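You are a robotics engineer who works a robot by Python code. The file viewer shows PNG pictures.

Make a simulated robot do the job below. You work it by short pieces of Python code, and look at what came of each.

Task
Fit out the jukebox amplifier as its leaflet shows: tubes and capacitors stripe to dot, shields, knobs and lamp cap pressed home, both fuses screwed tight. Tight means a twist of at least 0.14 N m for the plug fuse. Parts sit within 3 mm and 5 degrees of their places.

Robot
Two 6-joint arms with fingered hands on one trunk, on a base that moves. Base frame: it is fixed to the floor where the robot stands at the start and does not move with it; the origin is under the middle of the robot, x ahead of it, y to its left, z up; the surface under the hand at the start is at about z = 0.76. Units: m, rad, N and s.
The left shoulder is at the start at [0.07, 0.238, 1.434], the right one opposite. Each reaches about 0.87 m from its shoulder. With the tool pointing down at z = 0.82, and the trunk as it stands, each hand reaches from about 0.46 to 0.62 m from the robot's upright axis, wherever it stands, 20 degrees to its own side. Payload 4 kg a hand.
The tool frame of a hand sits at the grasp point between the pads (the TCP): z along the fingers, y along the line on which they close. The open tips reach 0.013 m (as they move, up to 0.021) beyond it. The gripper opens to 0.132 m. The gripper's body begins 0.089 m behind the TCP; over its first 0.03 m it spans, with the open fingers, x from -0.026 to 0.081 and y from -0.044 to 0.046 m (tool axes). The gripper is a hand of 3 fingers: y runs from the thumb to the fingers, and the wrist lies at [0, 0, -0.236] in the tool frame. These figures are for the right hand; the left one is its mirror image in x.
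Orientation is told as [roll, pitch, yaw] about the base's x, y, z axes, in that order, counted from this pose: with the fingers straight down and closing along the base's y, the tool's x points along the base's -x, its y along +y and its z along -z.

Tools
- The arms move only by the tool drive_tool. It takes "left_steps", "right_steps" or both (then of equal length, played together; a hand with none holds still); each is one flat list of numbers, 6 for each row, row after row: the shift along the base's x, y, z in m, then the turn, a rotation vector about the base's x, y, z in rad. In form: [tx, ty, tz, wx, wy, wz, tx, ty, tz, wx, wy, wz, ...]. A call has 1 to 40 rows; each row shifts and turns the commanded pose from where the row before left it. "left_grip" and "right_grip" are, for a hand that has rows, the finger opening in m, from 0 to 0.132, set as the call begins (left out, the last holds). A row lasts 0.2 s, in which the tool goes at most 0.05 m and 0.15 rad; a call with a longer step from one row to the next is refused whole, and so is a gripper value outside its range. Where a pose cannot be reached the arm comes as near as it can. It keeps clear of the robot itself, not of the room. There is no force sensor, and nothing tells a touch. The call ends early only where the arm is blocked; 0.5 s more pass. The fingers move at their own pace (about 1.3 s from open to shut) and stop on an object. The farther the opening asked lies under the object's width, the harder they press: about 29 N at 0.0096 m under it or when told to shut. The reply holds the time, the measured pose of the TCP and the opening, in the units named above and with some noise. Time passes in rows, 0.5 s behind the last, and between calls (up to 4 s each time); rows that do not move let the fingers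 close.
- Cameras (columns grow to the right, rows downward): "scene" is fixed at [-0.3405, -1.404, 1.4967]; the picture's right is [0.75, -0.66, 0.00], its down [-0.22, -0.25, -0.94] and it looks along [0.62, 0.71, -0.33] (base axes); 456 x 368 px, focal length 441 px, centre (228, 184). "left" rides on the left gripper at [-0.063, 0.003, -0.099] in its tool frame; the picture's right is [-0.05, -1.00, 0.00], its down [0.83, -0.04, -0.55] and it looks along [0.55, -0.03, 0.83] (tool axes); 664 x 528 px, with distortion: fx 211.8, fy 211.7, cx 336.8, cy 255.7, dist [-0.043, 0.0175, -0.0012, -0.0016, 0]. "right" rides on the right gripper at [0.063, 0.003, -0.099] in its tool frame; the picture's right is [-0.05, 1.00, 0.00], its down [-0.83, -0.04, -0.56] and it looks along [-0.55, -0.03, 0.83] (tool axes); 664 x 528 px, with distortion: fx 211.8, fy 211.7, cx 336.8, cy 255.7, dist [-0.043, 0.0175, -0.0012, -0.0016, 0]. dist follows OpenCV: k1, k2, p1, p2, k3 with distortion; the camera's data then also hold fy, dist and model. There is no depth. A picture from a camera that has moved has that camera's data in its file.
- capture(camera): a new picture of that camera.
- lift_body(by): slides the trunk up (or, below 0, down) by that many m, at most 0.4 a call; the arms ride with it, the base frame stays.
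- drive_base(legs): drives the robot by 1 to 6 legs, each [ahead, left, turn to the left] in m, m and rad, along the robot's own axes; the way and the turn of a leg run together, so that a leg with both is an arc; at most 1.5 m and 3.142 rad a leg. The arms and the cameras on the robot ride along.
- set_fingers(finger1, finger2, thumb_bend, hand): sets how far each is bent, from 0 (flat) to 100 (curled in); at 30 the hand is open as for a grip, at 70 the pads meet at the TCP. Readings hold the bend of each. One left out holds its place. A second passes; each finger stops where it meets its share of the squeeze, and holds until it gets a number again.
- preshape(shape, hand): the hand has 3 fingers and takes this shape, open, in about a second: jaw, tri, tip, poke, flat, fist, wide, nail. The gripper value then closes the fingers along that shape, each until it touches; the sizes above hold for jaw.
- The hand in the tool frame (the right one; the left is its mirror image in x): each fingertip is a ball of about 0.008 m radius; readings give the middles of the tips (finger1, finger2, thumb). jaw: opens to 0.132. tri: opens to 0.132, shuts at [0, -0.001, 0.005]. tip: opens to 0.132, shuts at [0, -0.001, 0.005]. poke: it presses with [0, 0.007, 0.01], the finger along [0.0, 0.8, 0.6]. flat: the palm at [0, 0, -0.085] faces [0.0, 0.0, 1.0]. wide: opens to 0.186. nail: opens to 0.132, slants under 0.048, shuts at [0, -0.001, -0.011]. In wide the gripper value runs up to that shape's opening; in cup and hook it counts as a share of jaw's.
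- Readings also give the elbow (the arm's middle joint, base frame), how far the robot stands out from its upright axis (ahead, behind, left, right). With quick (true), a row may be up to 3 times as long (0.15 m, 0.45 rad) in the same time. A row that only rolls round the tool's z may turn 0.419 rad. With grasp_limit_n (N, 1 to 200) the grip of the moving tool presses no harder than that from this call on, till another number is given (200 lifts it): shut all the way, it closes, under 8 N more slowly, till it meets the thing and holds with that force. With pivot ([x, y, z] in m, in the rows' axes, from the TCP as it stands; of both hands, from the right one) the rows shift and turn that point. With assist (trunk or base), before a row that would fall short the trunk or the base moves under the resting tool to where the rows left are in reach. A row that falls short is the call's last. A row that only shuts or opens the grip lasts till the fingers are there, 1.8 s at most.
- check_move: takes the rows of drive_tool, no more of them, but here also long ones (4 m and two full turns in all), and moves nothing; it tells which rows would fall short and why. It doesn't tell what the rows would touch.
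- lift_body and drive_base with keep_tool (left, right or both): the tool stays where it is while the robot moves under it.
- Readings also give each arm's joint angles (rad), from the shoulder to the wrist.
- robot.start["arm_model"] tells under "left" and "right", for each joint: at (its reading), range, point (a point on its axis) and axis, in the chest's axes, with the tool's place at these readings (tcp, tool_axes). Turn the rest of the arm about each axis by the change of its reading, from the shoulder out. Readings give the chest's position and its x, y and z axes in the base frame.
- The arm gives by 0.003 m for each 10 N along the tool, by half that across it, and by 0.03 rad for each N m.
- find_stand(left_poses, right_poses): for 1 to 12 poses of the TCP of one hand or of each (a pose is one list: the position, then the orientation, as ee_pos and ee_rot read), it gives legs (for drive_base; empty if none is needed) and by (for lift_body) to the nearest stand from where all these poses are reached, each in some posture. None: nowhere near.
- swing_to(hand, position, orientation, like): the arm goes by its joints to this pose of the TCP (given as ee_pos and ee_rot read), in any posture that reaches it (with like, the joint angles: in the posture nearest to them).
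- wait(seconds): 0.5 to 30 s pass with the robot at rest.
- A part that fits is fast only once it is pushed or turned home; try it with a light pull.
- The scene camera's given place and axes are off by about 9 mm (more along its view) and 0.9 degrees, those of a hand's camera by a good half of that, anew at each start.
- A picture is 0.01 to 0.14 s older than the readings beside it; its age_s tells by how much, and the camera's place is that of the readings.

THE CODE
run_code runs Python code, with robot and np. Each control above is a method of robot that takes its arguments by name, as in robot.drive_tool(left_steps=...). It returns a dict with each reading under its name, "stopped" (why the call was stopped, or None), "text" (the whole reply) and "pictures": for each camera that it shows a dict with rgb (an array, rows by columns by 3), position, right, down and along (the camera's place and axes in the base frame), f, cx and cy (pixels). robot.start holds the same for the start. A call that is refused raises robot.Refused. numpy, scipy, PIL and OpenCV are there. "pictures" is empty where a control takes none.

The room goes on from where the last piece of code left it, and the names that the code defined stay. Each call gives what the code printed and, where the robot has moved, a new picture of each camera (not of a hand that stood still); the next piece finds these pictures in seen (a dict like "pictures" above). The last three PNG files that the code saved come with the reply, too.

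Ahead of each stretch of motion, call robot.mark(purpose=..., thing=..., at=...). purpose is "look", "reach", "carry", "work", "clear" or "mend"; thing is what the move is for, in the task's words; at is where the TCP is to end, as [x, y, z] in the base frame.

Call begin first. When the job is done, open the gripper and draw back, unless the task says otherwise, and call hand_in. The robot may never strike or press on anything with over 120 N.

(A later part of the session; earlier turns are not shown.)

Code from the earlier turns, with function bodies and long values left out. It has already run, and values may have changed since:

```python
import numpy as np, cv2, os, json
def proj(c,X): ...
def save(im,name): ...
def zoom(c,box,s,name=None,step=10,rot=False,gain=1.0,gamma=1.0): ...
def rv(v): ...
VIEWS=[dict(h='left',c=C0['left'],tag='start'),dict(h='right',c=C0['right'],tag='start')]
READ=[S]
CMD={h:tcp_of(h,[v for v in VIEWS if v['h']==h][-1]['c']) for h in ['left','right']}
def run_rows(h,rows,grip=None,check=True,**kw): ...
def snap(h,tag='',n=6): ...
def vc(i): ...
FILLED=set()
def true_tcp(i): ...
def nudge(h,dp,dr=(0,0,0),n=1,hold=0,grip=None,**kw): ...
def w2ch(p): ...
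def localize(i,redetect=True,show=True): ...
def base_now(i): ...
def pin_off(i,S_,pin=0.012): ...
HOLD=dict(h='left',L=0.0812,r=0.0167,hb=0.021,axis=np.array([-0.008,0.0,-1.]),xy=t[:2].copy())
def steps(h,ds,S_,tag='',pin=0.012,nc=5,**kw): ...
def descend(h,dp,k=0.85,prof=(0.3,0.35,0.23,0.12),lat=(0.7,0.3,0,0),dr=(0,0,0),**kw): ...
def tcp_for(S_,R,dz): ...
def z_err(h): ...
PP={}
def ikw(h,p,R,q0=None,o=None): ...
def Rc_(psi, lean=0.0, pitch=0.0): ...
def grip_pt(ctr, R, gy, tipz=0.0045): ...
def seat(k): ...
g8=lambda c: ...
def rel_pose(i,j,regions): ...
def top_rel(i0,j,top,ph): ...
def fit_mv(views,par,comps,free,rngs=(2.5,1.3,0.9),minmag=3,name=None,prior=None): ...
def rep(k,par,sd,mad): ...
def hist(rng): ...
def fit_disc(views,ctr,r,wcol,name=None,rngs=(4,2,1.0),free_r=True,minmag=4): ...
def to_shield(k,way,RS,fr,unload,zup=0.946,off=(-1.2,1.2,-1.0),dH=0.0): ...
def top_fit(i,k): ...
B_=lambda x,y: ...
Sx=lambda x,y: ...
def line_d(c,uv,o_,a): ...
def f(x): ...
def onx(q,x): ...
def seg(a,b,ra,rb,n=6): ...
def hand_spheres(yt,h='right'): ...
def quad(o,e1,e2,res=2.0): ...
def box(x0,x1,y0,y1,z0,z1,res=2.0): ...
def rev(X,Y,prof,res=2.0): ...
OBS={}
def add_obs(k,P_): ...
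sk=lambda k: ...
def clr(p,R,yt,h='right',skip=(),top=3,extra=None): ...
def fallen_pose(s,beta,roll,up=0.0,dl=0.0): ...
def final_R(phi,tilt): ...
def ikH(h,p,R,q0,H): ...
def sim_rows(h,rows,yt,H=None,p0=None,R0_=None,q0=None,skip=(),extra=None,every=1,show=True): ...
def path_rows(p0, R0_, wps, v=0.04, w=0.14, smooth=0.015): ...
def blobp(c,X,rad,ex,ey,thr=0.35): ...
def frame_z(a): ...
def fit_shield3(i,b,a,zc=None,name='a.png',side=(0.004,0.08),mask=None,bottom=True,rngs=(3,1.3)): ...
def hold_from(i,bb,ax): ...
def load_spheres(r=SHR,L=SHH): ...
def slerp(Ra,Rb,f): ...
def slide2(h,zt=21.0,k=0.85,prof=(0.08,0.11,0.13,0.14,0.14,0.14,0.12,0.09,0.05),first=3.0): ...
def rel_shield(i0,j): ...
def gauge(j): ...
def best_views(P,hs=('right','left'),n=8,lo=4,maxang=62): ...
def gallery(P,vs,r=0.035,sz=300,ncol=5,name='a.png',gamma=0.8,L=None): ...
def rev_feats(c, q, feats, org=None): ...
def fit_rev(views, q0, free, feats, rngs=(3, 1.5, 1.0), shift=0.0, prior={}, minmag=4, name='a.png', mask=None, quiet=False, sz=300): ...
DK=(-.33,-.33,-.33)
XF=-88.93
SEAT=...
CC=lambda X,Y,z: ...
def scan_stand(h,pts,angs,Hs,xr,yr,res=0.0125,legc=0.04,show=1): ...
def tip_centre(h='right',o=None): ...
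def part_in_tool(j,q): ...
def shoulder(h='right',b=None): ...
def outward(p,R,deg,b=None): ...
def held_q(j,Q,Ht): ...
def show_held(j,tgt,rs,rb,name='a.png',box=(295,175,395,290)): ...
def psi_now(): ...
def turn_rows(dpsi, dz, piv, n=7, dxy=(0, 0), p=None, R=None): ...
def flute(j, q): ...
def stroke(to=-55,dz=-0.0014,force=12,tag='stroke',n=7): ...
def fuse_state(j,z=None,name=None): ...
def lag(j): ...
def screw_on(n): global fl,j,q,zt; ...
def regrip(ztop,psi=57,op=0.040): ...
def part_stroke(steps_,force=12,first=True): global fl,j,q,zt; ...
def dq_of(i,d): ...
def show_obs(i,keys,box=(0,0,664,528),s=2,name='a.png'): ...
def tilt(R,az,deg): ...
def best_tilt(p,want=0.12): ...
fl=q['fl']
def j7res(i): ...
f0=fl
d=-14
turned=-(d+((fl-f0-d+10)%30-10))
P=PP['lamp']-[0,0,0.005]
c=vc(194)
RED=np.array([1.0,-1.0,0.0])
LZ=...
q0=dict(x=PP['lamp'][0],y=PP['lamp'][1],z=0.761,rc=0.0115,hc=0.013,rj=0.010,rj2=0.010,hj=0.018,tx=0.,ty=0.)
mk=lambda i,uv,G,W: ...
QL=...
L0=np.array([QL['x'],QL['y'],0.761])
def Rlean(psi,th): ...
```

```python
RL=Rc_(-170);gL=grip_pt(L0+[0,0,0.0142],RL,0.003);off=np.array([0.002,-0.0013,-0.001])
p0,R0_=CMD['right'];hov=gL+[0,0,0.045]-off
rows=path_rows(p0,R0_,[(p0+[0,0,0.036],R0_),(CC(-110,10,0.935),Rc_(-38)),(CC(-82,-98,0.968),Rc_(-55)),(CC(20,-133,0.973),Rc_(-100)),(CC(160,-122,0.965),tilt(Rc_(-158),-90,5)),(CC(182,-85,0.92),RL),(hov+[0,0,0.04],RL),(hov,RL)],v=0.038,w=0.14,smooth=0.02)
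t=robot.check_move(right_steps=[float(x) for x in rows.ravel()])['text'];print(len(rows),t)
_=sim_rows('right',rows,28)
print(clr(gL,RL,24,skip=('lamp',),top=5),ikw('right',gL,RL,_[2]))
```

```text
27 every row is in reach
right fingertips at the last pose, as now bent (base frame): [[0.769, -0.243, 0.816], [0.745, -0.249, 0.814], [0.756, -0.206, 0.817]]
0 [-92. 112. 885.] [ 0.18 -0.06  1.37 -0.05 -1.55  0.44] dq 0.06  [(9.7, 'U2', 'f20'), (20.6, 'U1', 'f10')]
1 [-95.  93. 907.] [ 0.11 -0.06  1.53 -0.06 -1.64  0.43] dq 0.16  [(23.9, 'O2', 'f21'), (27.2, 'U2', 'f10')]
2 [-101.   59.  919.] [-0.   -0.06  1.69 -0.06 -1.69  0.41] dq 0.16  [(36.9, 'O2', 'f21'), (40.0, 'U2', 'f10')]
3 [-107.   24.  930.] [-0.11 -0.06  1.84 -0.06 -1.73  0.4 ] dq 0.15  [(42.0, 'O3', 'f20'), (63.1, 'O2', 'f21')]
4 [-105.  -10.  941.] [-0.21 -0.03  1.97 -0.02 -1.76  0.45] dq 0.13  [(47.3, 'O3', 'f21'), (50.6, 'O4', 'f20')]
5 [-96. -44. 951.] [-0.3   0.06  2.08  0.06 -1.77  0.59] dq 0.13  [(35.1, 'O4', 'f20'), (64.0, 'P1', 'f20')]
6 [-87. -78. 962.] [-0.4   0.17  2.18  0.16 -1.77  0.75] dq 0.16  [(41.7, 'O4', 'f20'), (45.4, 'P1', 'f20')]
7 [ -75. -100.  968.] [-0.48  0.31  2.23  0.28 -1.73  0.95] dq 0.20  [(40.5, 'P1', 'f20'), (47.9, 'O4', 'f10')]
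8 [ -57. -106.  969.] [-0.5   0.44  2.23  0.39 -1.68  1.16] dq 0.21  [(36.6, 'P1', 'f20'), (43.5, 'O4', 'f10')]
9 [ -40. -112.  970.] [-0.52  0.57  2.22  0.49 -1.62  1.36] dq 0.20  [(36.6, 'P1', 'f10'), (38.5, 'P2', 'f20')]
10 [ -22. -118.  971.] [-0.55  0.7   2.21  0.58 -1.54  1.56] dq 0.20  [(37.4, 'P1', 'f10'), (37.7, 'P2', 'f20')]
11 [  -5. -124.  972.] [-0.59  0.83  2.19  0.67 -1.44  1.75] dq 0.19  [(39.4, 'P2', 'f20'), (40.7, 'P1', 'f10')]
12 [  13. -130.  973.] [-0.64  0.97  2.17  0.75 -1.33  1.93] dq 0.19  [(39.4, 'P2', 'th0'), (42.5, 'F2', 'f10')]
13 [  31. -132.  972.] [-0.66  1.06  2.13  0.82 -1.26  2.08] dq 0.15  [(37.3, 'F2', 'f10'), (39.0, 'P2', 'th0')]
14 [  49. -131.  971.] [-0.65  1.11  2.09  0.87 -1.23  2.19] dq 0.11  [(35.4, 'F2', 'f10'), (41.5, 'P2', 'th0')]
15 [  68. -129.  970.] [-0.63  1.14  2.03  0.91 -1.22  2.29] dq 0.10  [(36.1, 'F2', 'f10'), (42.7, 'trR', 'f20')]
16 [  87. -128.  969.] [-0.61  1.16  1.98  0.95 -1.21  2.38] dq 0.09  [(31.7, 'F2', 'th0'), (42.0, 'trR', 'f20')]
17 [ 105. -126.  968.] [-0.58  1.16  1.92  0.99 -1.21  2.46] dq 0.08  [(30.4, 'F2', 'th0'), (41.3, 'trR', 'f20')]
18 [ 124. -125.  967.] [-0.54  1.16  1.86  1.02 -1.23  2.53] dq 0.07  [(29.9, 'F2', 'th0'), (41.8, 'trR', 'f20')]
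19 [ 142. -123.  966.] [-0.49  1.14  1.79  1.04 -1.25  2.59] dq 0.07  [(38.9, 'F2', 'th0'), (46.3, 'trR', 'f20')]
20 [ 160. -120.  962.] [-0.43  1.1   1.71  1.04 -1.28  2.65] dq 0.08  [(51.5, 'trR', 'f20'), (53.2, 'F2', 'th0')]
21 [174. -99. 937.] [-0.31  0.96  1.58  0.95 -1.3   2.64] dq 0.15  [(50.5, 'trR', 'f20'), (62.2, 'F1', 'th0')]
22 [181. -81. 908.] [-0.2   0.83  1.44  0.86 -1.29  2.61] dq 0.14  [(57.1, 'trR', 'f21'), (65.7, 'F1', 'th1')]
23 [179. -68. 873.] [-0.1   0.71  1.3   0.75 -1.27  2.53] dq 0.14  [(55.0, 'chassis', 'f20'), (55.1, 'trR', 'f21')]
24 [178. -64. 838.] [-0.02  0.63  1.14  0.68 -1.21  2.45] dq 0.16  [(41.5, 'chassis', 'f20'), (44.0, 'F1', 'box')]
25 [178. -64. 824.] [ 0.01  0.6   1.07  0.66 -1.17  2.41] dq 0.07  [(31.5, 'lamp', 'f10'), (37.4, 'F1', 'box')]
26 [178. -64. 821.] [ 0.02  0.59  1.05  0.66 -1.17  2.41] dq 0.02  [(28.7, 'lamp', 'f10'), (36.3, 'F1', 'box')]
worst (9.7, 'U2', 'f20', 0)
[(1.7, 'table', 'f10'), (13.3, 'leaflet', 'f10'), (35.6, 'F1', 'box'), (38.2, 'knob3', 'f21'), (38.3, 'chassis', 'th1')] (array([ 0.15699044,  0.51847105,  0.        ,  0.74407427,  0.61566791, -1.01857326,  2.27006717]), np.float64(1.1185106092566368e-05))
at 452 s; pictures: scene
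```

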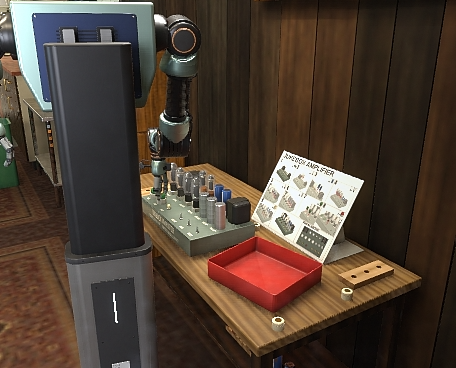

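```python
robot.mark(purpose='clear',thing='fuse',at=[float(p0[0]),float(p0[1]),0.90])
run_rows('right',np.zeros((1,6)),grip=0.039,check=False)
snap('right','let go 2',8);localize(-1);j=len(VIEWS)-1;q=fuse_state(j,0.868);print(j7res(j-1),j7res(j))
FILLED.add('U2') if isinstance(FILLED,set) else FILLED.append('U2')
robot.mark(purpose='reach',thing='lamp cap',at=[float(x) for x in gL])
run_rows('right',rows)
snap('right','hover lamp',10);localize(-1);j=len(VIEWS)-1
c=vc(j);u=proj(c,L0+[0,0,0.01]);save(zoom(c,(u[0]-35,u[1]-35,u[0]+35,u[1]+35),12,gamma=0.75),'b.png')
q=fit_rev([j],QL,['x','y'],LZ,rngs=(5,3,1.5),name='a.png',minmag=2.5)
```

```text
t=453.4 stopped=None w=0.0401 cmd [ 0.5188 -0.0035  0.8646] [ 0.      0.     -0.8531]
   view 214 cam-cmd mm [ 3.5 -4.1 -1.5] mrad [-3.5  2.5 -0.6] | read-cmd mm [ 1.8 -3.4 -1.5]
   loc n=6 rms 0.07 dv [-1.   1.   0.3  0.9 -0.2  1.1]
   fuse top z 868.05 (on axis 868.24) off [0.22 0.02] | in tool [ 1.8  2.5 -4.7] | flute 16.3 (amp 0.35) in hand 25.3 | psi -38.97
[ 0.2  0.6  0.  -3.5  6.5  7.4 -9. ] [-3.2  8.7  0.   0.8  9.5 -0.9 -2.9]
t=459.2 stopped=None w=0.0398 cmd [ 0.7548 -0.2234  0.8212] [ 0.      0.     -3.1395]
   view 215 cam-cmd mm [ 1.2 -3.8 -0.3] mrad [0.5 4.9 0.6] | read-cmd mm [ 1.5 -5.5 -0.3]
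   no landmarks
   x 754.84(0.08) y -226.40(0.10) | mad 0.44 [36]
at 459 s; pictures: scene, right, b.png, a.png
```

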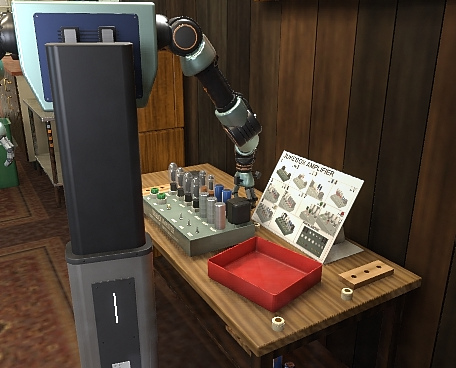

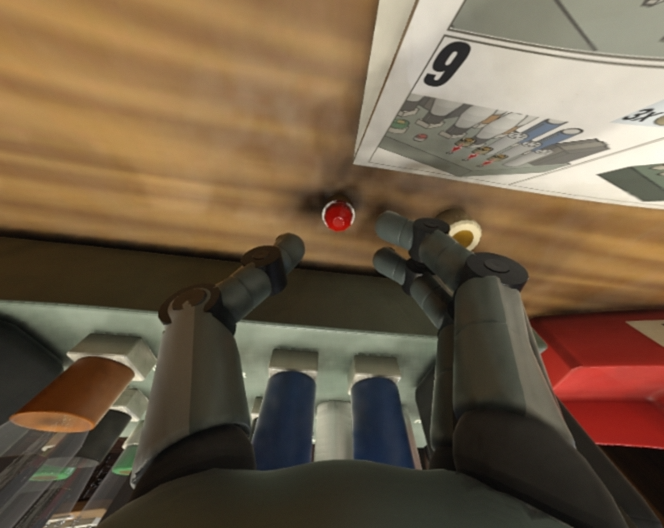

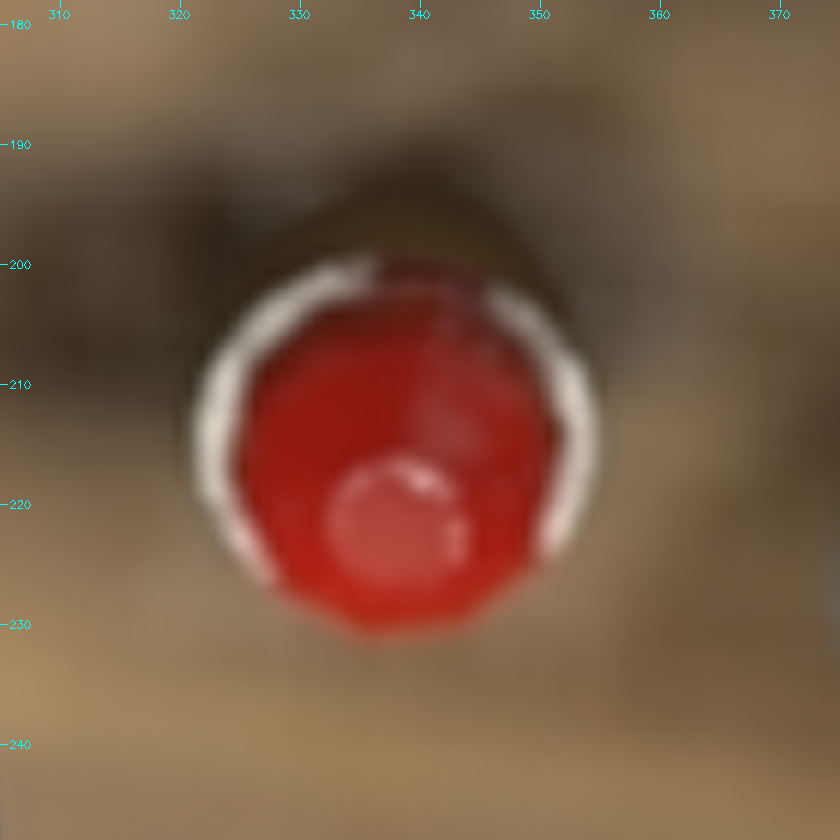

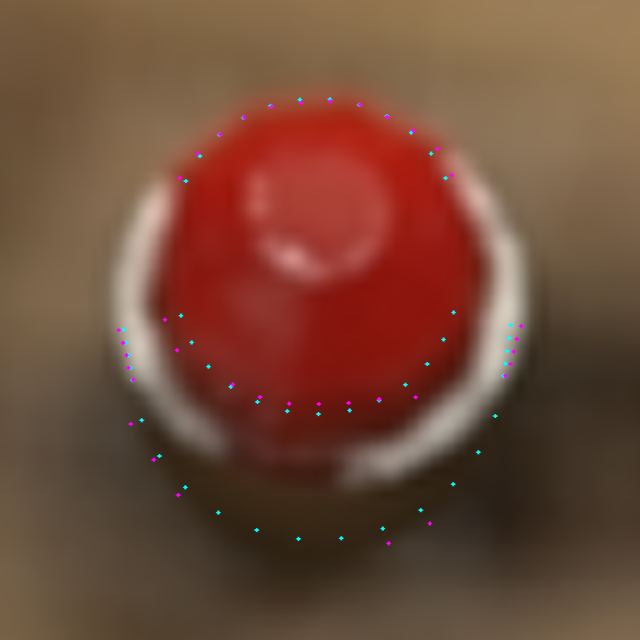

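```python
LR=[('circ','rc','hc',(20,110),DK),('circ','rc','hc',(250,340),DK),('circ','ri','hc',(20,110),(0,.5,.5)),('circ','ri','hc',(250,340),(0,.5,.5)),('circ','rc',0,(-60,60),(.33,.33,.33))]
mk=lambda i,uv,G,W:~((i==192)&(uv[:,1]>216))&~((i==215)&(G==4))&~((i==195)&(G<4))
q0=dict(QL,x=0.7555,y=-0.2268,ri=0.010,hc=0.013)
QL2=fit_rev([215,192,195,43,159],q0,['x','y','rc','ri','hc'],LR,rngs=(3,1.5,1.0),shift=1.5,mask=mk,name='a.png',minmag=3)
q=fit_rev([j],QL2,['x','y'],LR[:4],rngs=(3,1.5,1.0),name='b.png',minmag=3);q2=fit_rev([j],q,['x','y','rc','ri'],LR[:4],rngs=(1.0,),name=None,minmag=3)
p,R=true_tcp(j);g=grip_pt(np.array([q['x'],q['y'],0.761+0.0142]),RL,0.003);dp=g-p;print(dp*1e3, p, READ[-1]['right_ee_pos'])
```

```text
x 756.89(0.33) y -227.61(0.41) rc 12.23(0.06) ri 10.14(0.05) hc 12.80(0.26) | mad 0.10 [31, 32, 10, 37, 31] [-1.8  1.5 -0.  -0.1 -1.2  0.1  0.   0.1 -0.2  0.2]
   x 755.78(0.08) y -226.27(0.05) | mad 0.11 [31] 
   x 755.72(0.09) y -226.27(0.04) rc 12.21(0.05) ri 10.33(0.07) | mad 0.06 [31] 
[ -0.23837014   3.84632136 -45.70873047] [ 0.75600903 -0.2271195   0.82090873] [0.7563, -0.2289, 0.8209]
at 459 s; pictures: a.png, b.png
```

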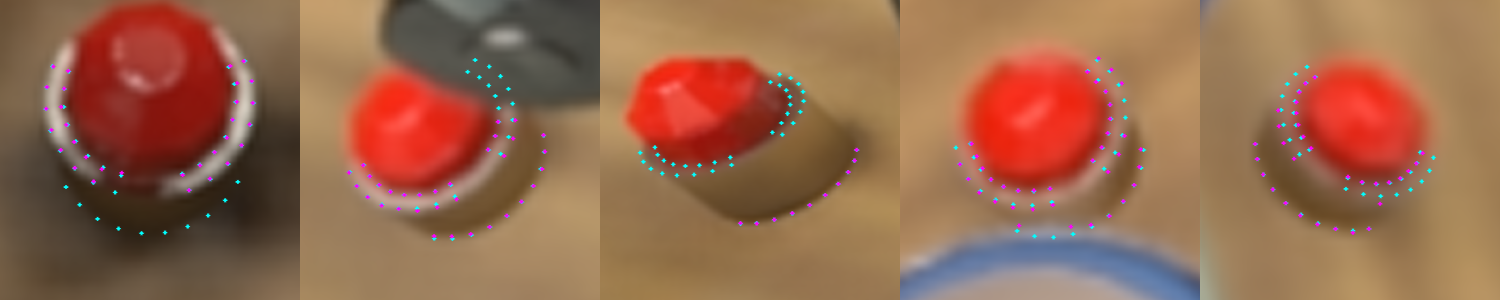

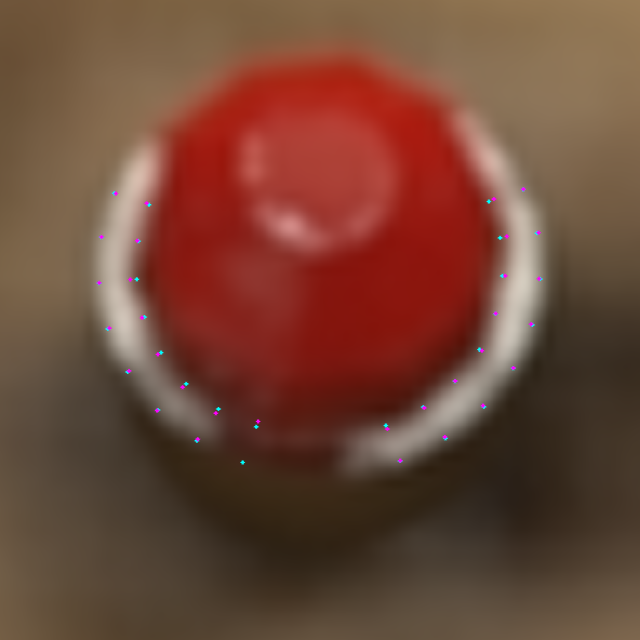

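```python
descend('right',dp+[0,0,0.0007],k=0.85,prof=(0.3,0.35,0.23,0.12))
snap('right','pre lamp',10);j=len(VIEWS)-1
q=fit_rev([j],q2,['x','y'],LR[:4],rngs=(4,2,1.0),name='b.png',minmag=3);q3=fit_rev([j],dict(q,rc=0.0122),['x','y','z'],LR[:2],rngs=(1.0,),name=None,minmag=3)
print('base in tool',(part_in_tool(j,q)*1e3).round(2),(part_in_tool(j,q3)*1e3).round(2))
```

```text
t=460.4 stopped=None w=0.0401 cmd [ 0.7546 -0.2201  0.7762] [ 0.      0.     -3.1395]
   view 216 cam-cmd mm [ 2.3 -3.3 -1.4] mrad [-0.3  4.6 -1.5] | read-cmd mm [ 1.9 -3.4 -0.7]
   x 757.55(0.06) y -227.02(0.04) | mad 0.11 [29] 
   x 757.51(0.20) y -227.03(0.04) z 761.02(0.41) | mad 0.05 [15] 
base in tool [ 0.67  3.65 13.79] [ 0.63  3.66 13.77]
at 460 s; pictures: scene, right, b.png
```

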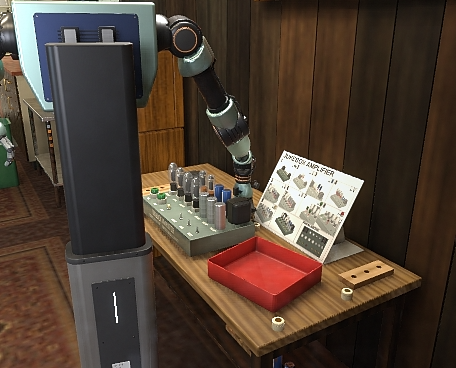

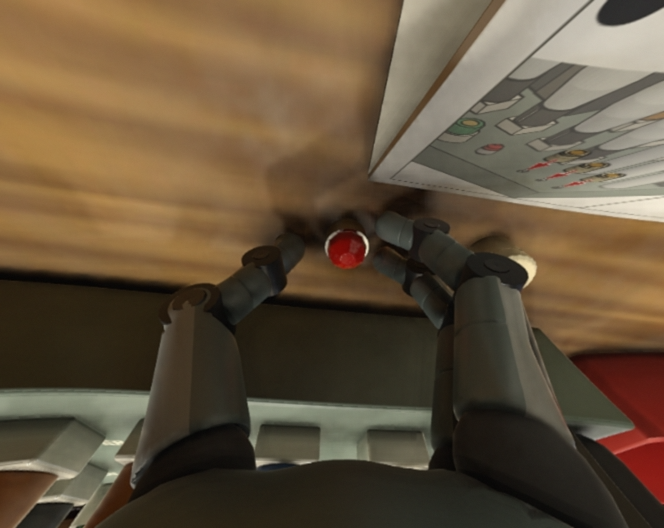

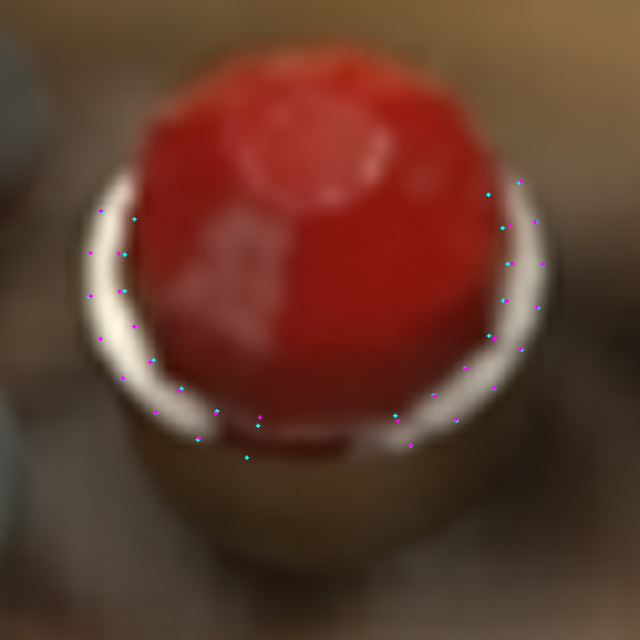

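```python
nudge('right',[0,0,0],grip=0.0,grasp_limit_n=12,hold=0)
snap('right','grip lamp',10);j=len(VIEWS)-1
q=fit_rev([j],dict(q3,ri=0.0103),['x','y','z'],LR[:4],rngs=(4,2,1.0),name='b.png',minmag=3,prior=dict(z=0.0005));tt=part_in_tool(j,q)
print('base in tool',(tt*1e3).round(2),(tip_centre()*1e3).round(2),READ[-1]['right_fingertips'])
QL3=dict(q)
OBS.pop('lamp');HOLD.update(xy=tt[:2],L=tt[2],axis=np.array([0,0,-1.]))
tgt=SEAT['PI'];RU=Rc_(-30);ERR=np.array([0.002,-0.002,-0.001]);hov=tcp_for(tgt,RU,0.007)-ERR
p0,R0_=CMD['right']
rows=path_rows(p0,R0_,[(p0+[0,0,0.02],RL),(p0+[0,0,0.10],RL),(CC(182,-85,0.925),RL),(CC(160,-122,0.968),tilt(Rc_(-158),-90,5)),(CC(20,-133,0.975),Rc_(-100)),(CC(-85,-100,0.968),Rc_(-52)),(CC(-108,-15,0.915),RU),(hov+[-0.003,-0.003,0.014],RU),(hov,RU)],v=0.038,w=0.14,smooth=0.02)
rows=np.r_[[rows[0]*0.35],[rows[0]*0.65],rows[1:]]
t=robot.check_move(right_steps=[float(x) for x in rows.ravel()])['text'];print(len(rows),t)
_=sim_rows('right',rows,18,extra=load_spheres(0.012,0.02),every=2)
print(clr(tcp_for(tgt,RU,-0.014),RU,24,skip=('PI',),top=4))
```

```text
t=461.5 stopped=None w=0.0105 cmd [ 0.7546 -0.2201  0.7762] [ 0.      0.     -3.1395]
   view 217 cam-cmd mm [ 2.1 -3.1 -1. ] mrad [ 0.2  1.7 -0.4] | read-cmd mm [ 1.5 -3.1  0.5]
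   x 757.17(0.17) y -224.47(0.04) z 761.04(0.34) | mad 0.09 [28] 
base in tool [ 0.46  1.29 14.17] [ 0.81  1.25 18.68] [[0.0124, 0.0159, 0.0066], [-0.0115, 0.0153, 0.0062], [-0.0003, -0.0174, 0.0055]]
27 every row is in reach
right fingertips at the last pose, as now bent (base frame): [[0.51, -0.055, 0.862], [0.527, -0.071, 0.862], [0.498, -0.088, 0.863]]
0 [178. -60. 783.] [ 0.12  0.52  0.83  0.6  -1.06  2.32] dq 0.04  [(9.9, 'table', 'f10'), (20.7, 'leaflet', 'f10')]
2 [178. -60. 835.] [-0.    0.61  1.13  0.66 -1.21  2.45] dq 0.21  [(39.0, 'chassis', 'f20'), (41.1, 'F1', 'box')]
4 [180. -75. 906.] [-0.17  0.81  1.44  0.83 -1.31  2.62] dq 0.15  [(62.2, 'trR', 'f21'), (64.6, 'F2', 'f20')]
6 [ 163. -117.  962.] [-0.42  1.1   1.71  1.04 -1.29  2.66] dq 0.15  [(52.1, 'trR', 'f20'), (58.3, 'F2', 'th0')]
8 [ 126. -125.  970.] [-0.54  1.17  1.87  1.03 -1.23  2.55] dq 0.07  [(35.3, 'F2', 'th0'), (44.0, 'trR', 'f20')]
10 [  87. -128.  972.] [-0.61  1.17  1.99  0.96 -1.21  2.4 ] dq 0.08  [(33.1, 'F2', 'load'), (44.6, 'trR', 'f20')]
12 [  49. -131.  974.] [-0.64  1.11  2.1   0.87 -1.24  2.21] dq 0.10  [(37.0, 'F2', 'load'), (45.6, 'P2', 'th0')]
14 [  12. -130.  974.] [-0.63  0.96  2.18  0.75 -1.35  1.93] dq 0.16  [(39.3, 'P2', 'load'), (41.6, 'P1', 'load')]
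16 [ -23. -120.  972.] [-0.55  0.69  2.22  0.57 -1.55  1.54] dq 0.20  [(37.3, 'P1', 'load'), (37.4, 'P2', 'load')]
18 [ -58. -109.  970.] [-0.5   0.43  2.24  0.38 -1.69  1.13] dq 0.21  [(40.6, 'P1', 'f20'), (45.4, 'P2', 'f20')]
20 [-89. -87. 960.] [-0.43  0.17  2.2   0.15 -1.76  0.69] dq 0.23  [(48.6, 'P1', 'f20'), (54.0, 'O4', 'f21')]
22 [-105.  -26.  922.] [-0.26 -0.02  1.95 -0.02 -1.69  0.31] dq 0.17  [(47.7, 'O4', 'f21'), (52.1, 'O3', 'f21')]
24 [-95.  36. 883.] [-0.06 -0.03  1.65 -0.03 -1.59  0.27] dq 0.16  [(22.3, 'PI', 'load'), (30.6, 'O3', 'f21')]
26 [-91.  43. 869.] [-0.03 -0.03  1.57 -0.03 -1.54  0.27] dq 0.01  [(8.2, 'PI', 'load'), (19.9, 'U2', 'f10')]
worst (8.2, 'PI', 'load', 26)
[(3.8, 'chassis', 'th0'), (8.3, 'U2', 'f11'), (26.5, 'O3', 'f22'), (28.1, 'O2', 'f21')]
at 461 s; pictures: scene, right, b.png
```

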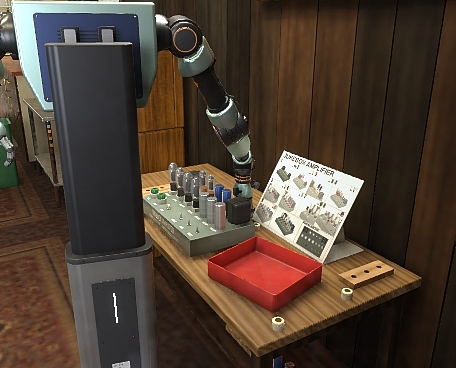

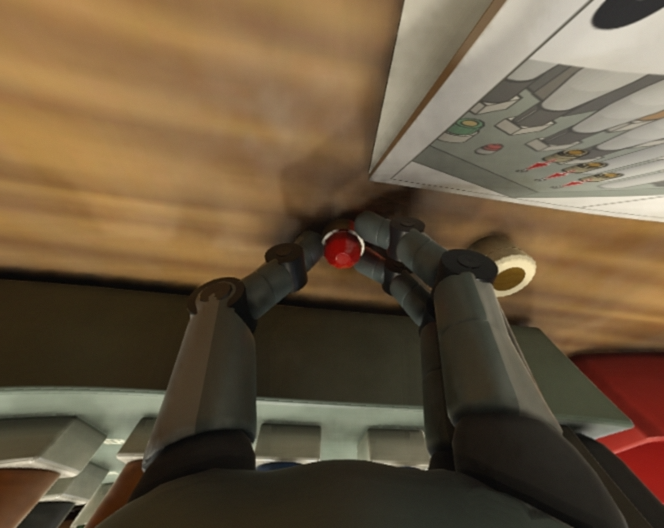

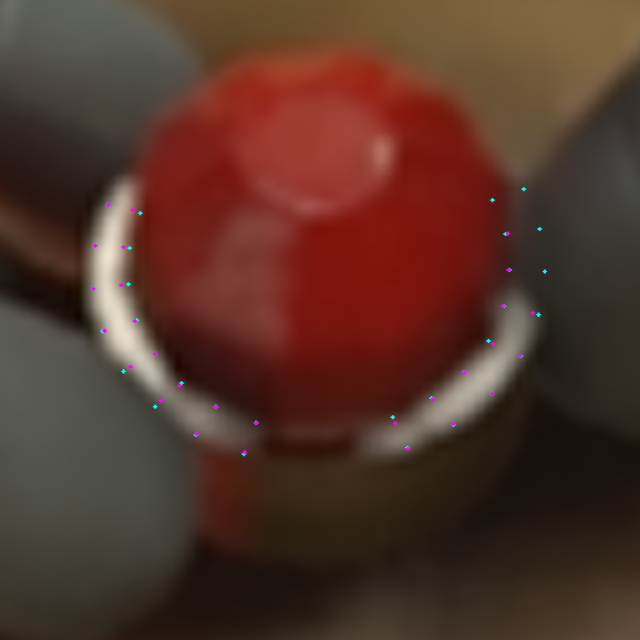

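```python
for psi in (-60,-55,-50,-45,-40,40,50):
    R=Rc_(psi);print(psi,clr(tcp_for(tgt,R,-0.014),R,24,skip=('PI','chassis'),top=2))
RU=Rc_(-48);hov=tcp_for(tgt,RU,0.007)-ERR
rows=path_rows(p0,R0_,[(p0+[0,0,0.02],RL),(p0+[0,0,0.10],RL),(CC(182,-85,0.925),RL),(CC(160,-122,0.968),tilt(Rc_(-158),-90,5)),(CC(20,-133,0.975),Rc_(-100)),(CC(-87,-102,0.968),Rc_(-55)),(CC(-112,-20,0.915),RU),(hov+[-0.004,-0.003,0.014],RU),(hov,RU)],v=0.038,w=0.14,smooth=0.02)
rows=np.r_[[rows[0]*0.35],[rows[0]*0.65],rows[1:]]
_=sim_rows('right',rows,18,extra=load_spheres(0.012,0.02),show=False)
robot.mark(purpose='carry',thing='lamp cap',at=[float(x) for x in tcp_for(tgt,RU,-0.013)])
run_rows('right',rows)
snap('right','hover PI',10);localize(-1);j=len(VIEWS)-1;print(list(VIEWS[j].get('pts',{})))
e,b=pin_off(j,tgt,0);show_held(j,tgt,(0.0055,),0.012,box=(305,190,385,280))
print(READ[-1]['right_fingertips'])
```

```text
-60 [(6.5, 'O3', 'f21'), (21.0, 'U2', 'f10')]
-55 [(9.0, 'O3', 'f21'), (18.7, 'U2', 'f10')]
-50 [(12.1, 'O3', 'f21'), (16.7, 'U2', 'f10')]
-45 [(14.4, 'U2', 'f11'), (15.5, 'O3', 'f21')]
-40 [(12.0, 'U2', 'f11'), (19.2, 'O3', 'f21')]
40 [(11.2, 'U2', 'f21'), (28.2, 'O4', 'th1')]
50 [(15.8, 'U2', 'f20'), (22.3, 'O3', 'th1')]
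worst (8.2, 'PI', 'load', 26)
t=467.4 stopped=None w=0.0141 cmd [ 0.5069 -0.0718  0.8693] [ 0.      0.     -1.0102]
   view 218 cam-cmd mm [ 2.7 -2.8 -1.8] mrad [-2.7 -5.8 -0.5] | read-cmd mm [ 2.3 -3.2 -2.4]
   loc n=6 rms 0.06 dv [-0.1 -0.1 -0.3 -0.8 -0.2  2. ]
['lO2', 'lO4', 'lP1', 'lP2', 'lU2', 'lPI']
   base over socket 5.9 mm, pins off [ 0.72 -0.94] mm, tilt [-6.   3.6] mrad
[[0.012, 0.014, 0.0048], [-0.0125, 0.0139, 0.0051], [-0.0006, -0.0152, 0.0034]]
at 467 s; pictures: scene, right, a.png
```

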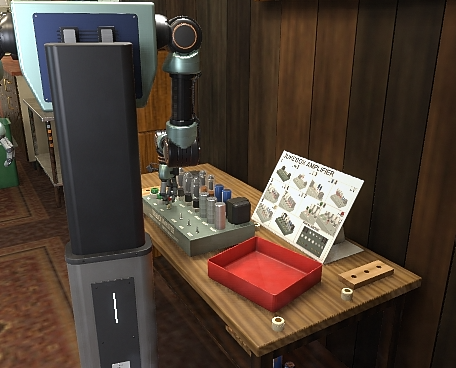

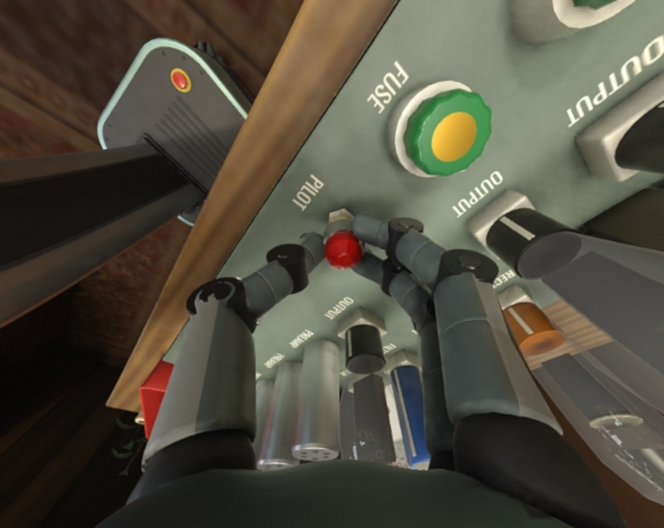

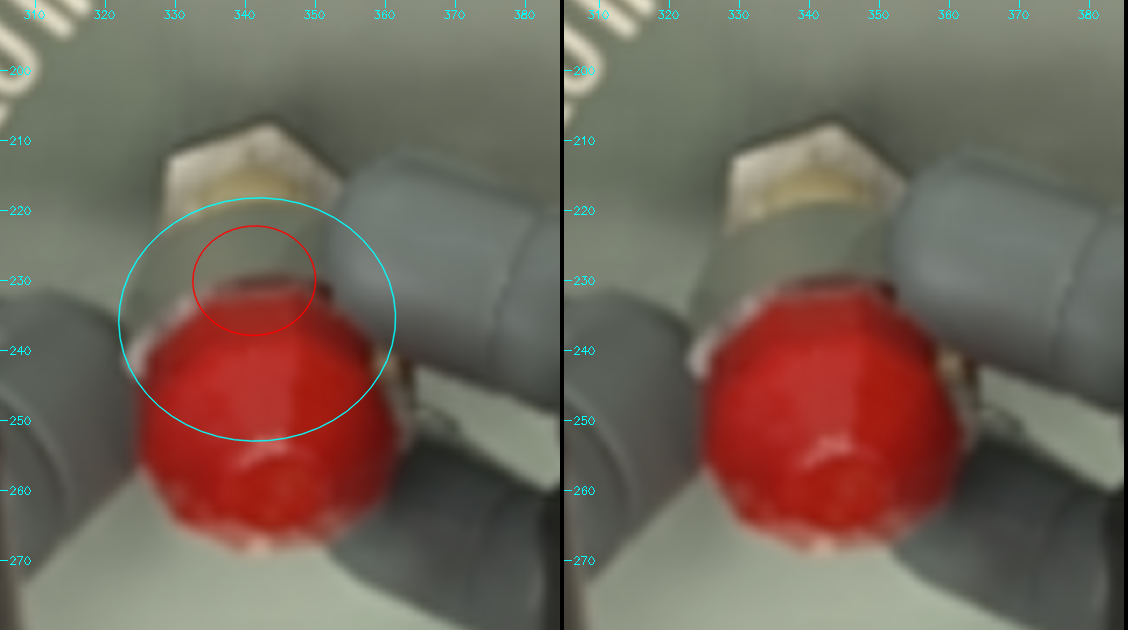

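```python
# jewel outline sizes from the view before the grip
LJ=[('circ','rj2','hj',(115,245),-RED),('circ','rj','hc',(-60,60),-RED)]
qj=fit_rev([216],dict(q3,rj=0.0095,rj2=0.0095,hj=0.018),['rj','rj2','hj'],LJ,rngs=(3,1.5,1.2),name=None)
b,a=base_now(j);q0=dict(qj,x=b[0],y=b[1],z=b[2]+0.001,tx=a[0],ty=a[1],rc=0.012)
mk=lambda i,uv,G,W:(G<2)|((uv[:,0]<349))
q=fit_rev([j],q0,['x','y','z'],LJ+[('circ','rc',0,(-75,75))],rngs=(3,1.5,1.2),mask=mk,name='a.png',minmag=2.5,prior=dict(z=0.001));print((part_in_tool(j,q)*1e3).round(2),(tip_centre()*1e3).round(2))
q_=fit_rev([j],q,['x','y','z','tx','ty'],LJ+[('circ','rc',0,(-75,75))],rngs=(1.2,),mask=mk,name=None,minmag=2.5,prior=dict(z=0.0005));print((part_in_tool(j,q_)*1e3).round(2))
```

```text
rj 10.08(0.08) rj2 9.36(0.20) hj 19.22(0.34) | mad 0.10 [21] 
   x 510.83(0.11) y -73.23(0.19) z 853.82(0.33) | mad 0.17 [27] 
[ 0.57  1.82 13.36] [-0.2   1.95 17.15]
   x 510.76(0.10) y -73.42(0.17) z 853.91(0.30) tx -2.33(7.14) ty 25.41(11.58) | mad 0.08 [27] 
[ 0.45  1.66 13.27]
at 467 s; pictures: a.png
```

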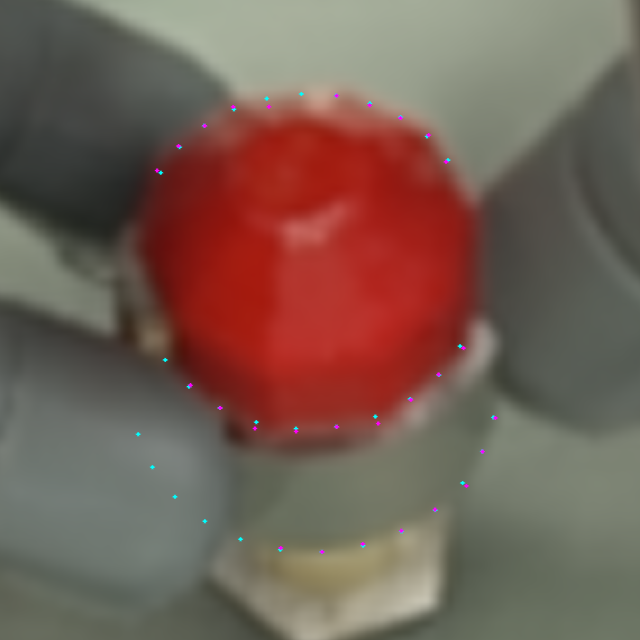

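```python
HOLD.update(xy=np.array([0.0004,0.0017]),L=0.0133);e,b=pin_off(j,tgt,0);QLJ=dict(q)
e,b=steps('right',[[-e[0]*600,-e[1]*600,-3.0],[0,0,-2.2]],tgt,pin=0,nc=10);j=len(VIEWS)-1
show_held(j,tgt,(0.0055,),0.012,box=(305,190,385,280))
```

```text
base over socket 6.8 mm, pins off [ 1.09 -0.77] mm, tilt [-6.   3.6] mrad
t=468.1 stopped=None w=0.0141 cmd [ 0.5062 -0.0713  0.8641] [ 0.      0.     -1.0102]
   view 219 cam-cmd mm [ 3.8 -2.3 -2.2] mrad [-4.1 -4.6 -2.4] | read-cmd mm [ 2.  -3.5 -2.2]
   loc n=6 rms 0.07 dv [-0.9 -0.9  0.4 -0.2 -0.4  3.4]
   moved [-0.44  0.2  -4.93] [-0.7  1.  -0.5] true-cmd [ 2.85 -3.14 -1.82] [-4.2 -5.   1. ]
   base over socket 1.8 mm, pins off [ 0.64 -0.57] mm, tilt [-5.   4.2] mrad
at 468 s; pictures: scene, right, a.png
```

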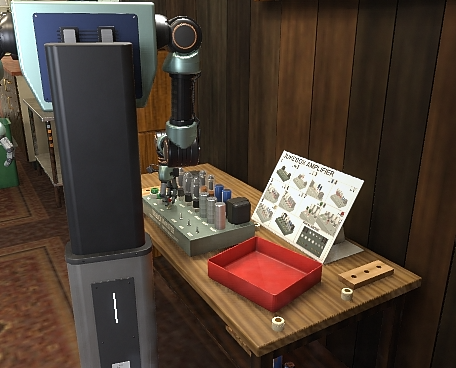

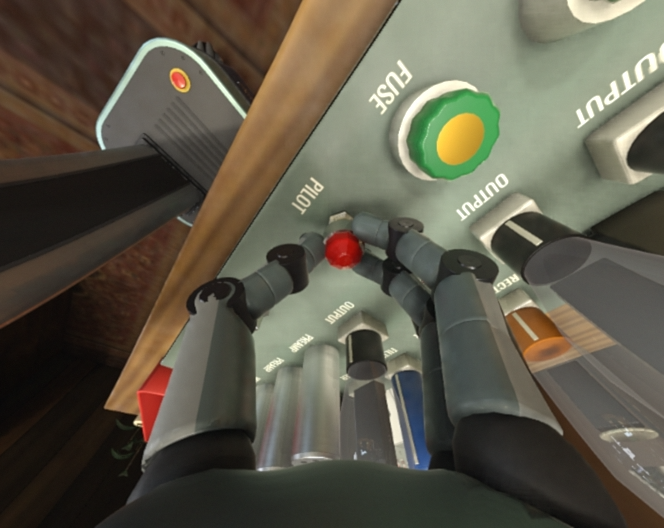

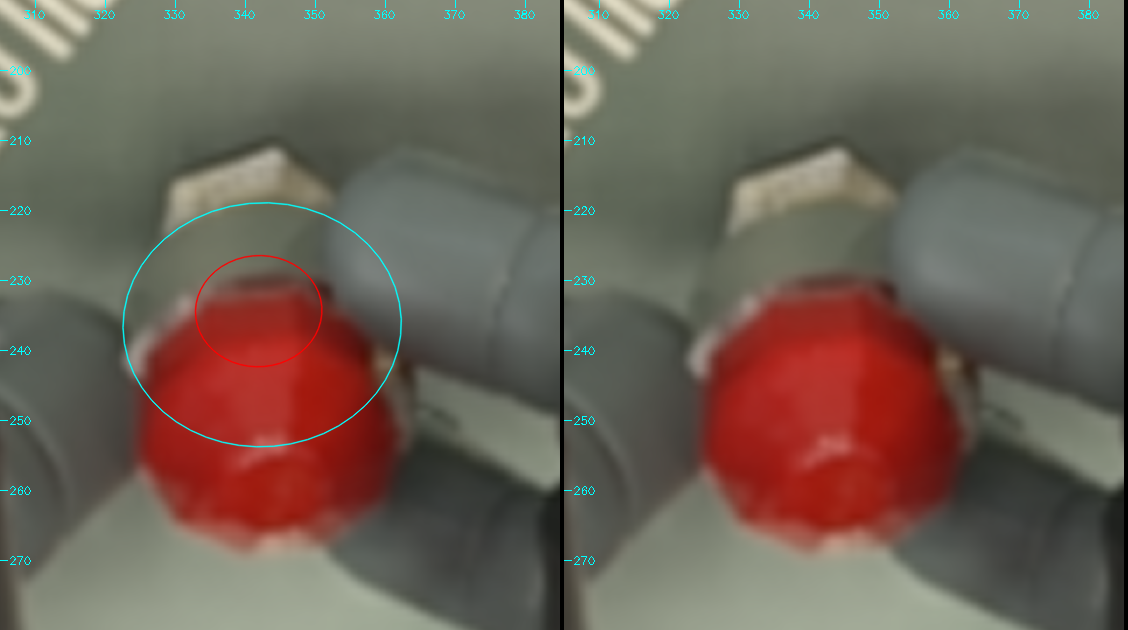

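```python
e,b=steps('right',[[-0.5,0.5,-2.0],[0,0,-4.0]],tgt,pin=0,nc=10);j=len(VIEWS)-1
def cap_now(j,name=None):
    b,a=base_now(j);q0=dict(QLJ,x=b[0],y=b[1],z=b[2],tx=a[0],ty=a[1]);mk=lambda i,uv,G,W:(G<2)|((uv[:,0]<349))
    q=fit_rev([j],q0,['x','y','z'],LJ+[('circ','rc',0,(-75,75))],rngs=(3,1.5,1.2),mask=mk,name=name,minmag=2.5,prior=dict(z=0.001),quiet=True)
    qz=fit_rev([j],dict(q,x=tgt[0],y=tgt[1]),['z'],LJ,rngs=(2,1.2),name=None,quiet=True)
    print('   cap base',((np.array([q['x'],q['y'],q['z']])-[tgt[0],tgt[1],0])*1e3).round(2),'on axis %.2f'%(qz['z']*1e3),'in tool',(part_in_tool(j,q)*1e3).round(2),READ[-1]['right_fingertips']);return q
q=cap_now(j)
```

```text
t=469.5 stopped=None w=0.0144 cmd [ 0.5057 -0.0708  0.8581] [ 0.      0.     -1.0102]
   view 220 cam-cmd mm [ 2.6 -3.5 -1.8] mrad [-6.4 -6.5 -1.1] | read-cmd mm [ 2.6 -3.7 -3.3]
   loc n=6 rms 0.05 dv [-0.2  0.9 -1.1  0.7 -0.2  2.1]
   moved [-0.91  1.04 -7.04] [-1.5 -1.8 -0. ] true-cmd [ 2.43 -2.6  -2.87] [-5.7 -6.7  1. ]
   base over socket -5.2 mm, pins off [-0.25  0.45] mm, tilt [-6.7  5.7] mrad
   cap base [ -0.67   1.28 842.91] on axis 841.16 in tool [ 1.31  1.79 12.28] [[0.012, 0.014, 0.0048], [-0.0125, 0.0139, 0.0051], [-0.0006, -0.0152, 0.0034]]
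at 470 s; pictures: scene, right
```

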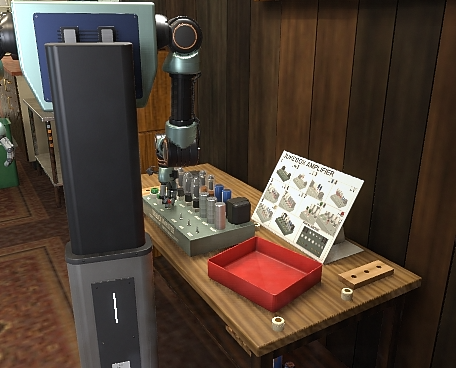

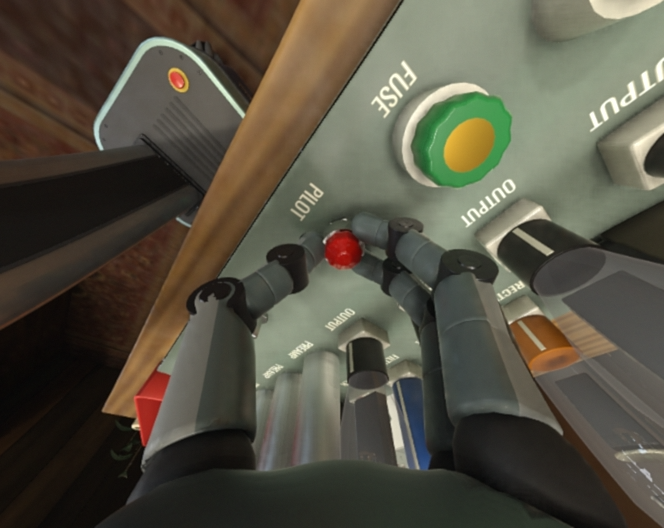

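```python
p=CMD['right'][0];robot.mark(purpose='work',thing='lamp cap',at=[float(p[0]),float(p[1]),float(p[2]-0.009)])
for rows in ([[0,0,-3],[0,0,-3]],[[0,0,-3.5]],[[0,0,-3.0]]):
    e,b=steps('right',rows,tgt,pin=0,nc=10);j=len(VIEWS)-1;q=cap_now(j)
    if z_err('right')+0.002>0.0035: break
save(np.hstack([zoom(VIEWS[i]['c'],(305,195,385,280),6,gamma=0.8) for i in (220,j-1,j)]),'a.png')
```

```text
t=470.2 stopped=None w=0.0144 cmd [ 0.5057 -0.0708  0.8521] [ 0.      0.     -1.0102]
   view 221 cam-cmd mm [ 2.  -3.8 -0.7] mrad [-6.5 -4.  -0.6] | read-cmd mm [ 2.  -3.9 -0.8]
   loc n=6 rms 0.08 dv [ 0.5  0.7 -0.3  1.2 -0.7  1.7]
   moved [ 0.12 -0.44 -4.15] [0.5 2.  0.1] true-cmd [ 2.55 -3.04 -1.02] [-5.2 -4.8  1.1]
   base over socket -9.4 mm, pins off [-0.16  0.02] mm, tilt [-4.8  5.2] mrad
   cap base [ -0.35   0.49 838.3 ] on axis 837.46 in tool [ 0.9   1.79 12.75] [[0.012, 0.014, 0.0048], [-0.0125, 0.0139, 0.0051], [-0.0006, -0.0152, 0.0034]]
t=470.7 stopped=None w=0.0144 cmd [ 0.5057 -0.0708  0.8486] [ 0.      0.     -1.0102]
   view 222 cam-cmd mm [ 3.  -2.7 -0.4] mrad [-4.7 -4.6 -1.2] | read-cmd mm [ 2.  -2.7 -0.1]
   loc n=6 rms 0.07 dv [-0.5 -0.4 -0.6  0.1 -0.4  2.3]
   moved [ 0.03 -0.05 -3.49] [ 0.6 -0.2  0. ] true-cmd [ 2.58 -3.09 -1.01] [-4.6 -5.   1.1]
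   base over socket -12.8 mm, pins off [-0.13 -0.02] mm, tilt [-5.   4.6] mrad
   cap base [ -0.34   0.43 835.21] on axis 834.46 in tool [ 0.9   1.76 12.34] [[0.012, 0.014, 0.0048], [-0.0125, 0.0139, 0.0051], [-0.0006, -0.0152, 0.0034]]
t=471.2 stopped=None w=0.0145 cmd [ 0.5057 -0.0708  0.8456] [ 0.      0.     -1.0102]
   view 223 cam-cmd mm [ 2.8 -3.2  0.4] mrad [-2.2 -5.6 -0.3] | read-cmd mm [ 1.2 -3.   1.5]
   loc n=6 rms 0.07 dv [-0.2  0.2  1.   0.2 -0.7  1.5]
   moved [ 0.01  0.03 -0.6 ] [ 2.6 -1.3  0. ] true-cmd [ 2.59 -3.06  1.39] [-2.  -6.3  1.1]
   base over socket -13.4 mm, pins off [-0.1   0.04] mm, tilt [-6.3  2. ] mrad
   cap base [ -0.33   0.36 834.99] on axis 834.33 in tool [ 0.78  1.68 11.98] [[0.0118, 0.0144, 0.004], [-0.0125, 0.0139, 0.0051], [-0.0006, -0.0152, 0.0034]]
at 471 s; pictures: scene, right, a.png
```

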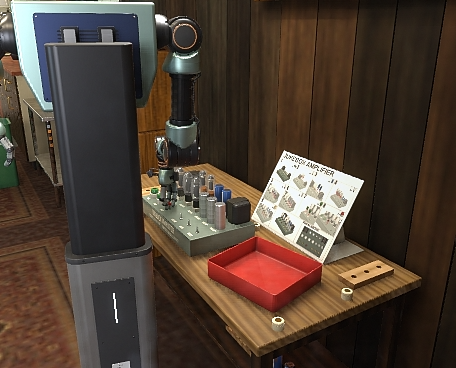

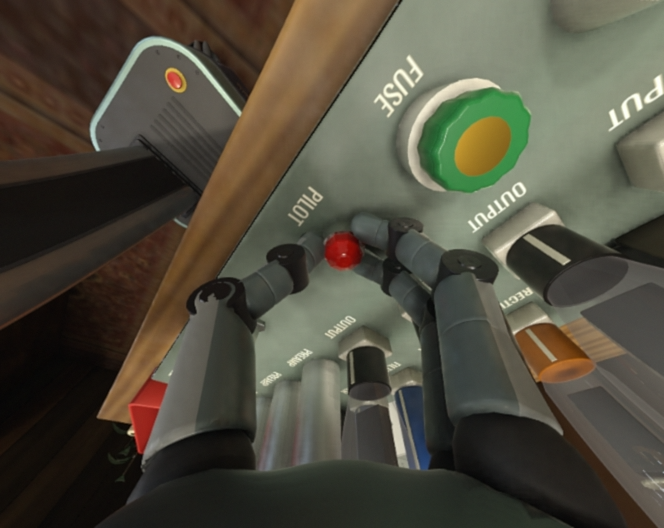

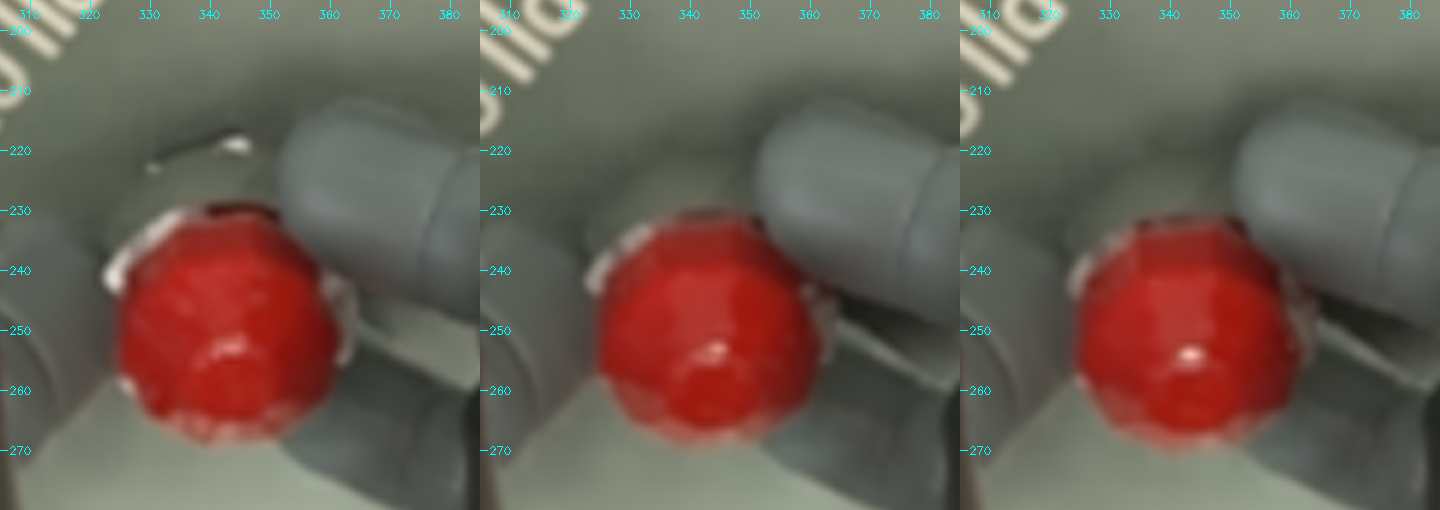

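```python
e,b=steps('right',[[0,0,-2.5]],tgt,pin=0,nc=10);j=len(VIEWS)-1;q=cap_now(j)
```

```text
t=471.7 stopped=None w=0.0149 cmd [ 0.5057 -0.0708  0.8431] [ 0.      0.     -1.0102]
   view 224 cam-cmd mm [ 3.5 -3.3  3.8] mrad [-0.8 -7.8 -2.3] | read-cmd mm [ 2.6 -3.4  2.4]
   loc n=6 rms 0.05 dv [-0.7  0.6 -0.5 -0.4 -0.2  3.1]
   moved [ 0.23  0.27 -0.62] [ 0.9 -1.7 -0.4] true-cmd [ 2.82 -2.79  3.27] [-1.2 -7.9  0.7]
   base over socket -14.0 mm, pins off [0.15 0.32] mm, tilt [-7.9  1.2] mrad
   cap base [ -0.3    0.38 835.02] on axis 834.29 in tool [ 0.68  1.36 11.33] [[0.0118, 0.0144, 0.004], [-0.0121, 0.0129, 0.0039], [-0.0006, -0.0152, 0.0034]]
at 472 s; pictures: scene
```

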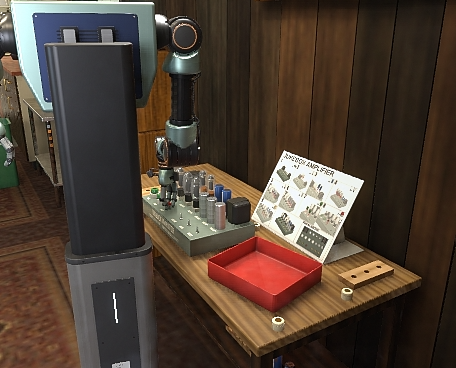

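```python
e,b=steps('right',[[0,0,3.8],[0,0,3.6]],tgt,pin=0,nc=10);j=len(VIEWS)-1;q=cap_now(j)
```

```text
t=472.4 stopped=None w=0.0135 cmd [ 0.5057 -0.0708  0.8505] [ 0.      0.     -1.0102]
   view 225 cam-cmd mm [ 2.6 -3.2 -2.1] mrad [-8.  -4.3  0.5] | read-cmd mm [ 3.2 -2.2 -2.8]
   loc n=6 rms 0.05 dv [ 0.3  0.2 -0.4  0.8 -0.4  0.4]
   moved [ 0.12 -0.18  1.65] [-6.   3.2  0.1] true-cmd [ 2.94 -2.97 -2.47] [-7.1 -4.7  0.9]
   base over socket -12.4 mm, pins off [0.23 0.06] mm, tilt [-4.7  7.1] mrad
   cap base [ -0.04   0.17 835.3 ] on axis 835.07 in tool [ 0.63  1.53 12.7 ] [[0.0126, 0.0134, 0.0048], [-0.0124, 0.0139, 0.0049], [-0.0006, -0.0152, 0.0034]]
at 472 s; pictures: scene
```

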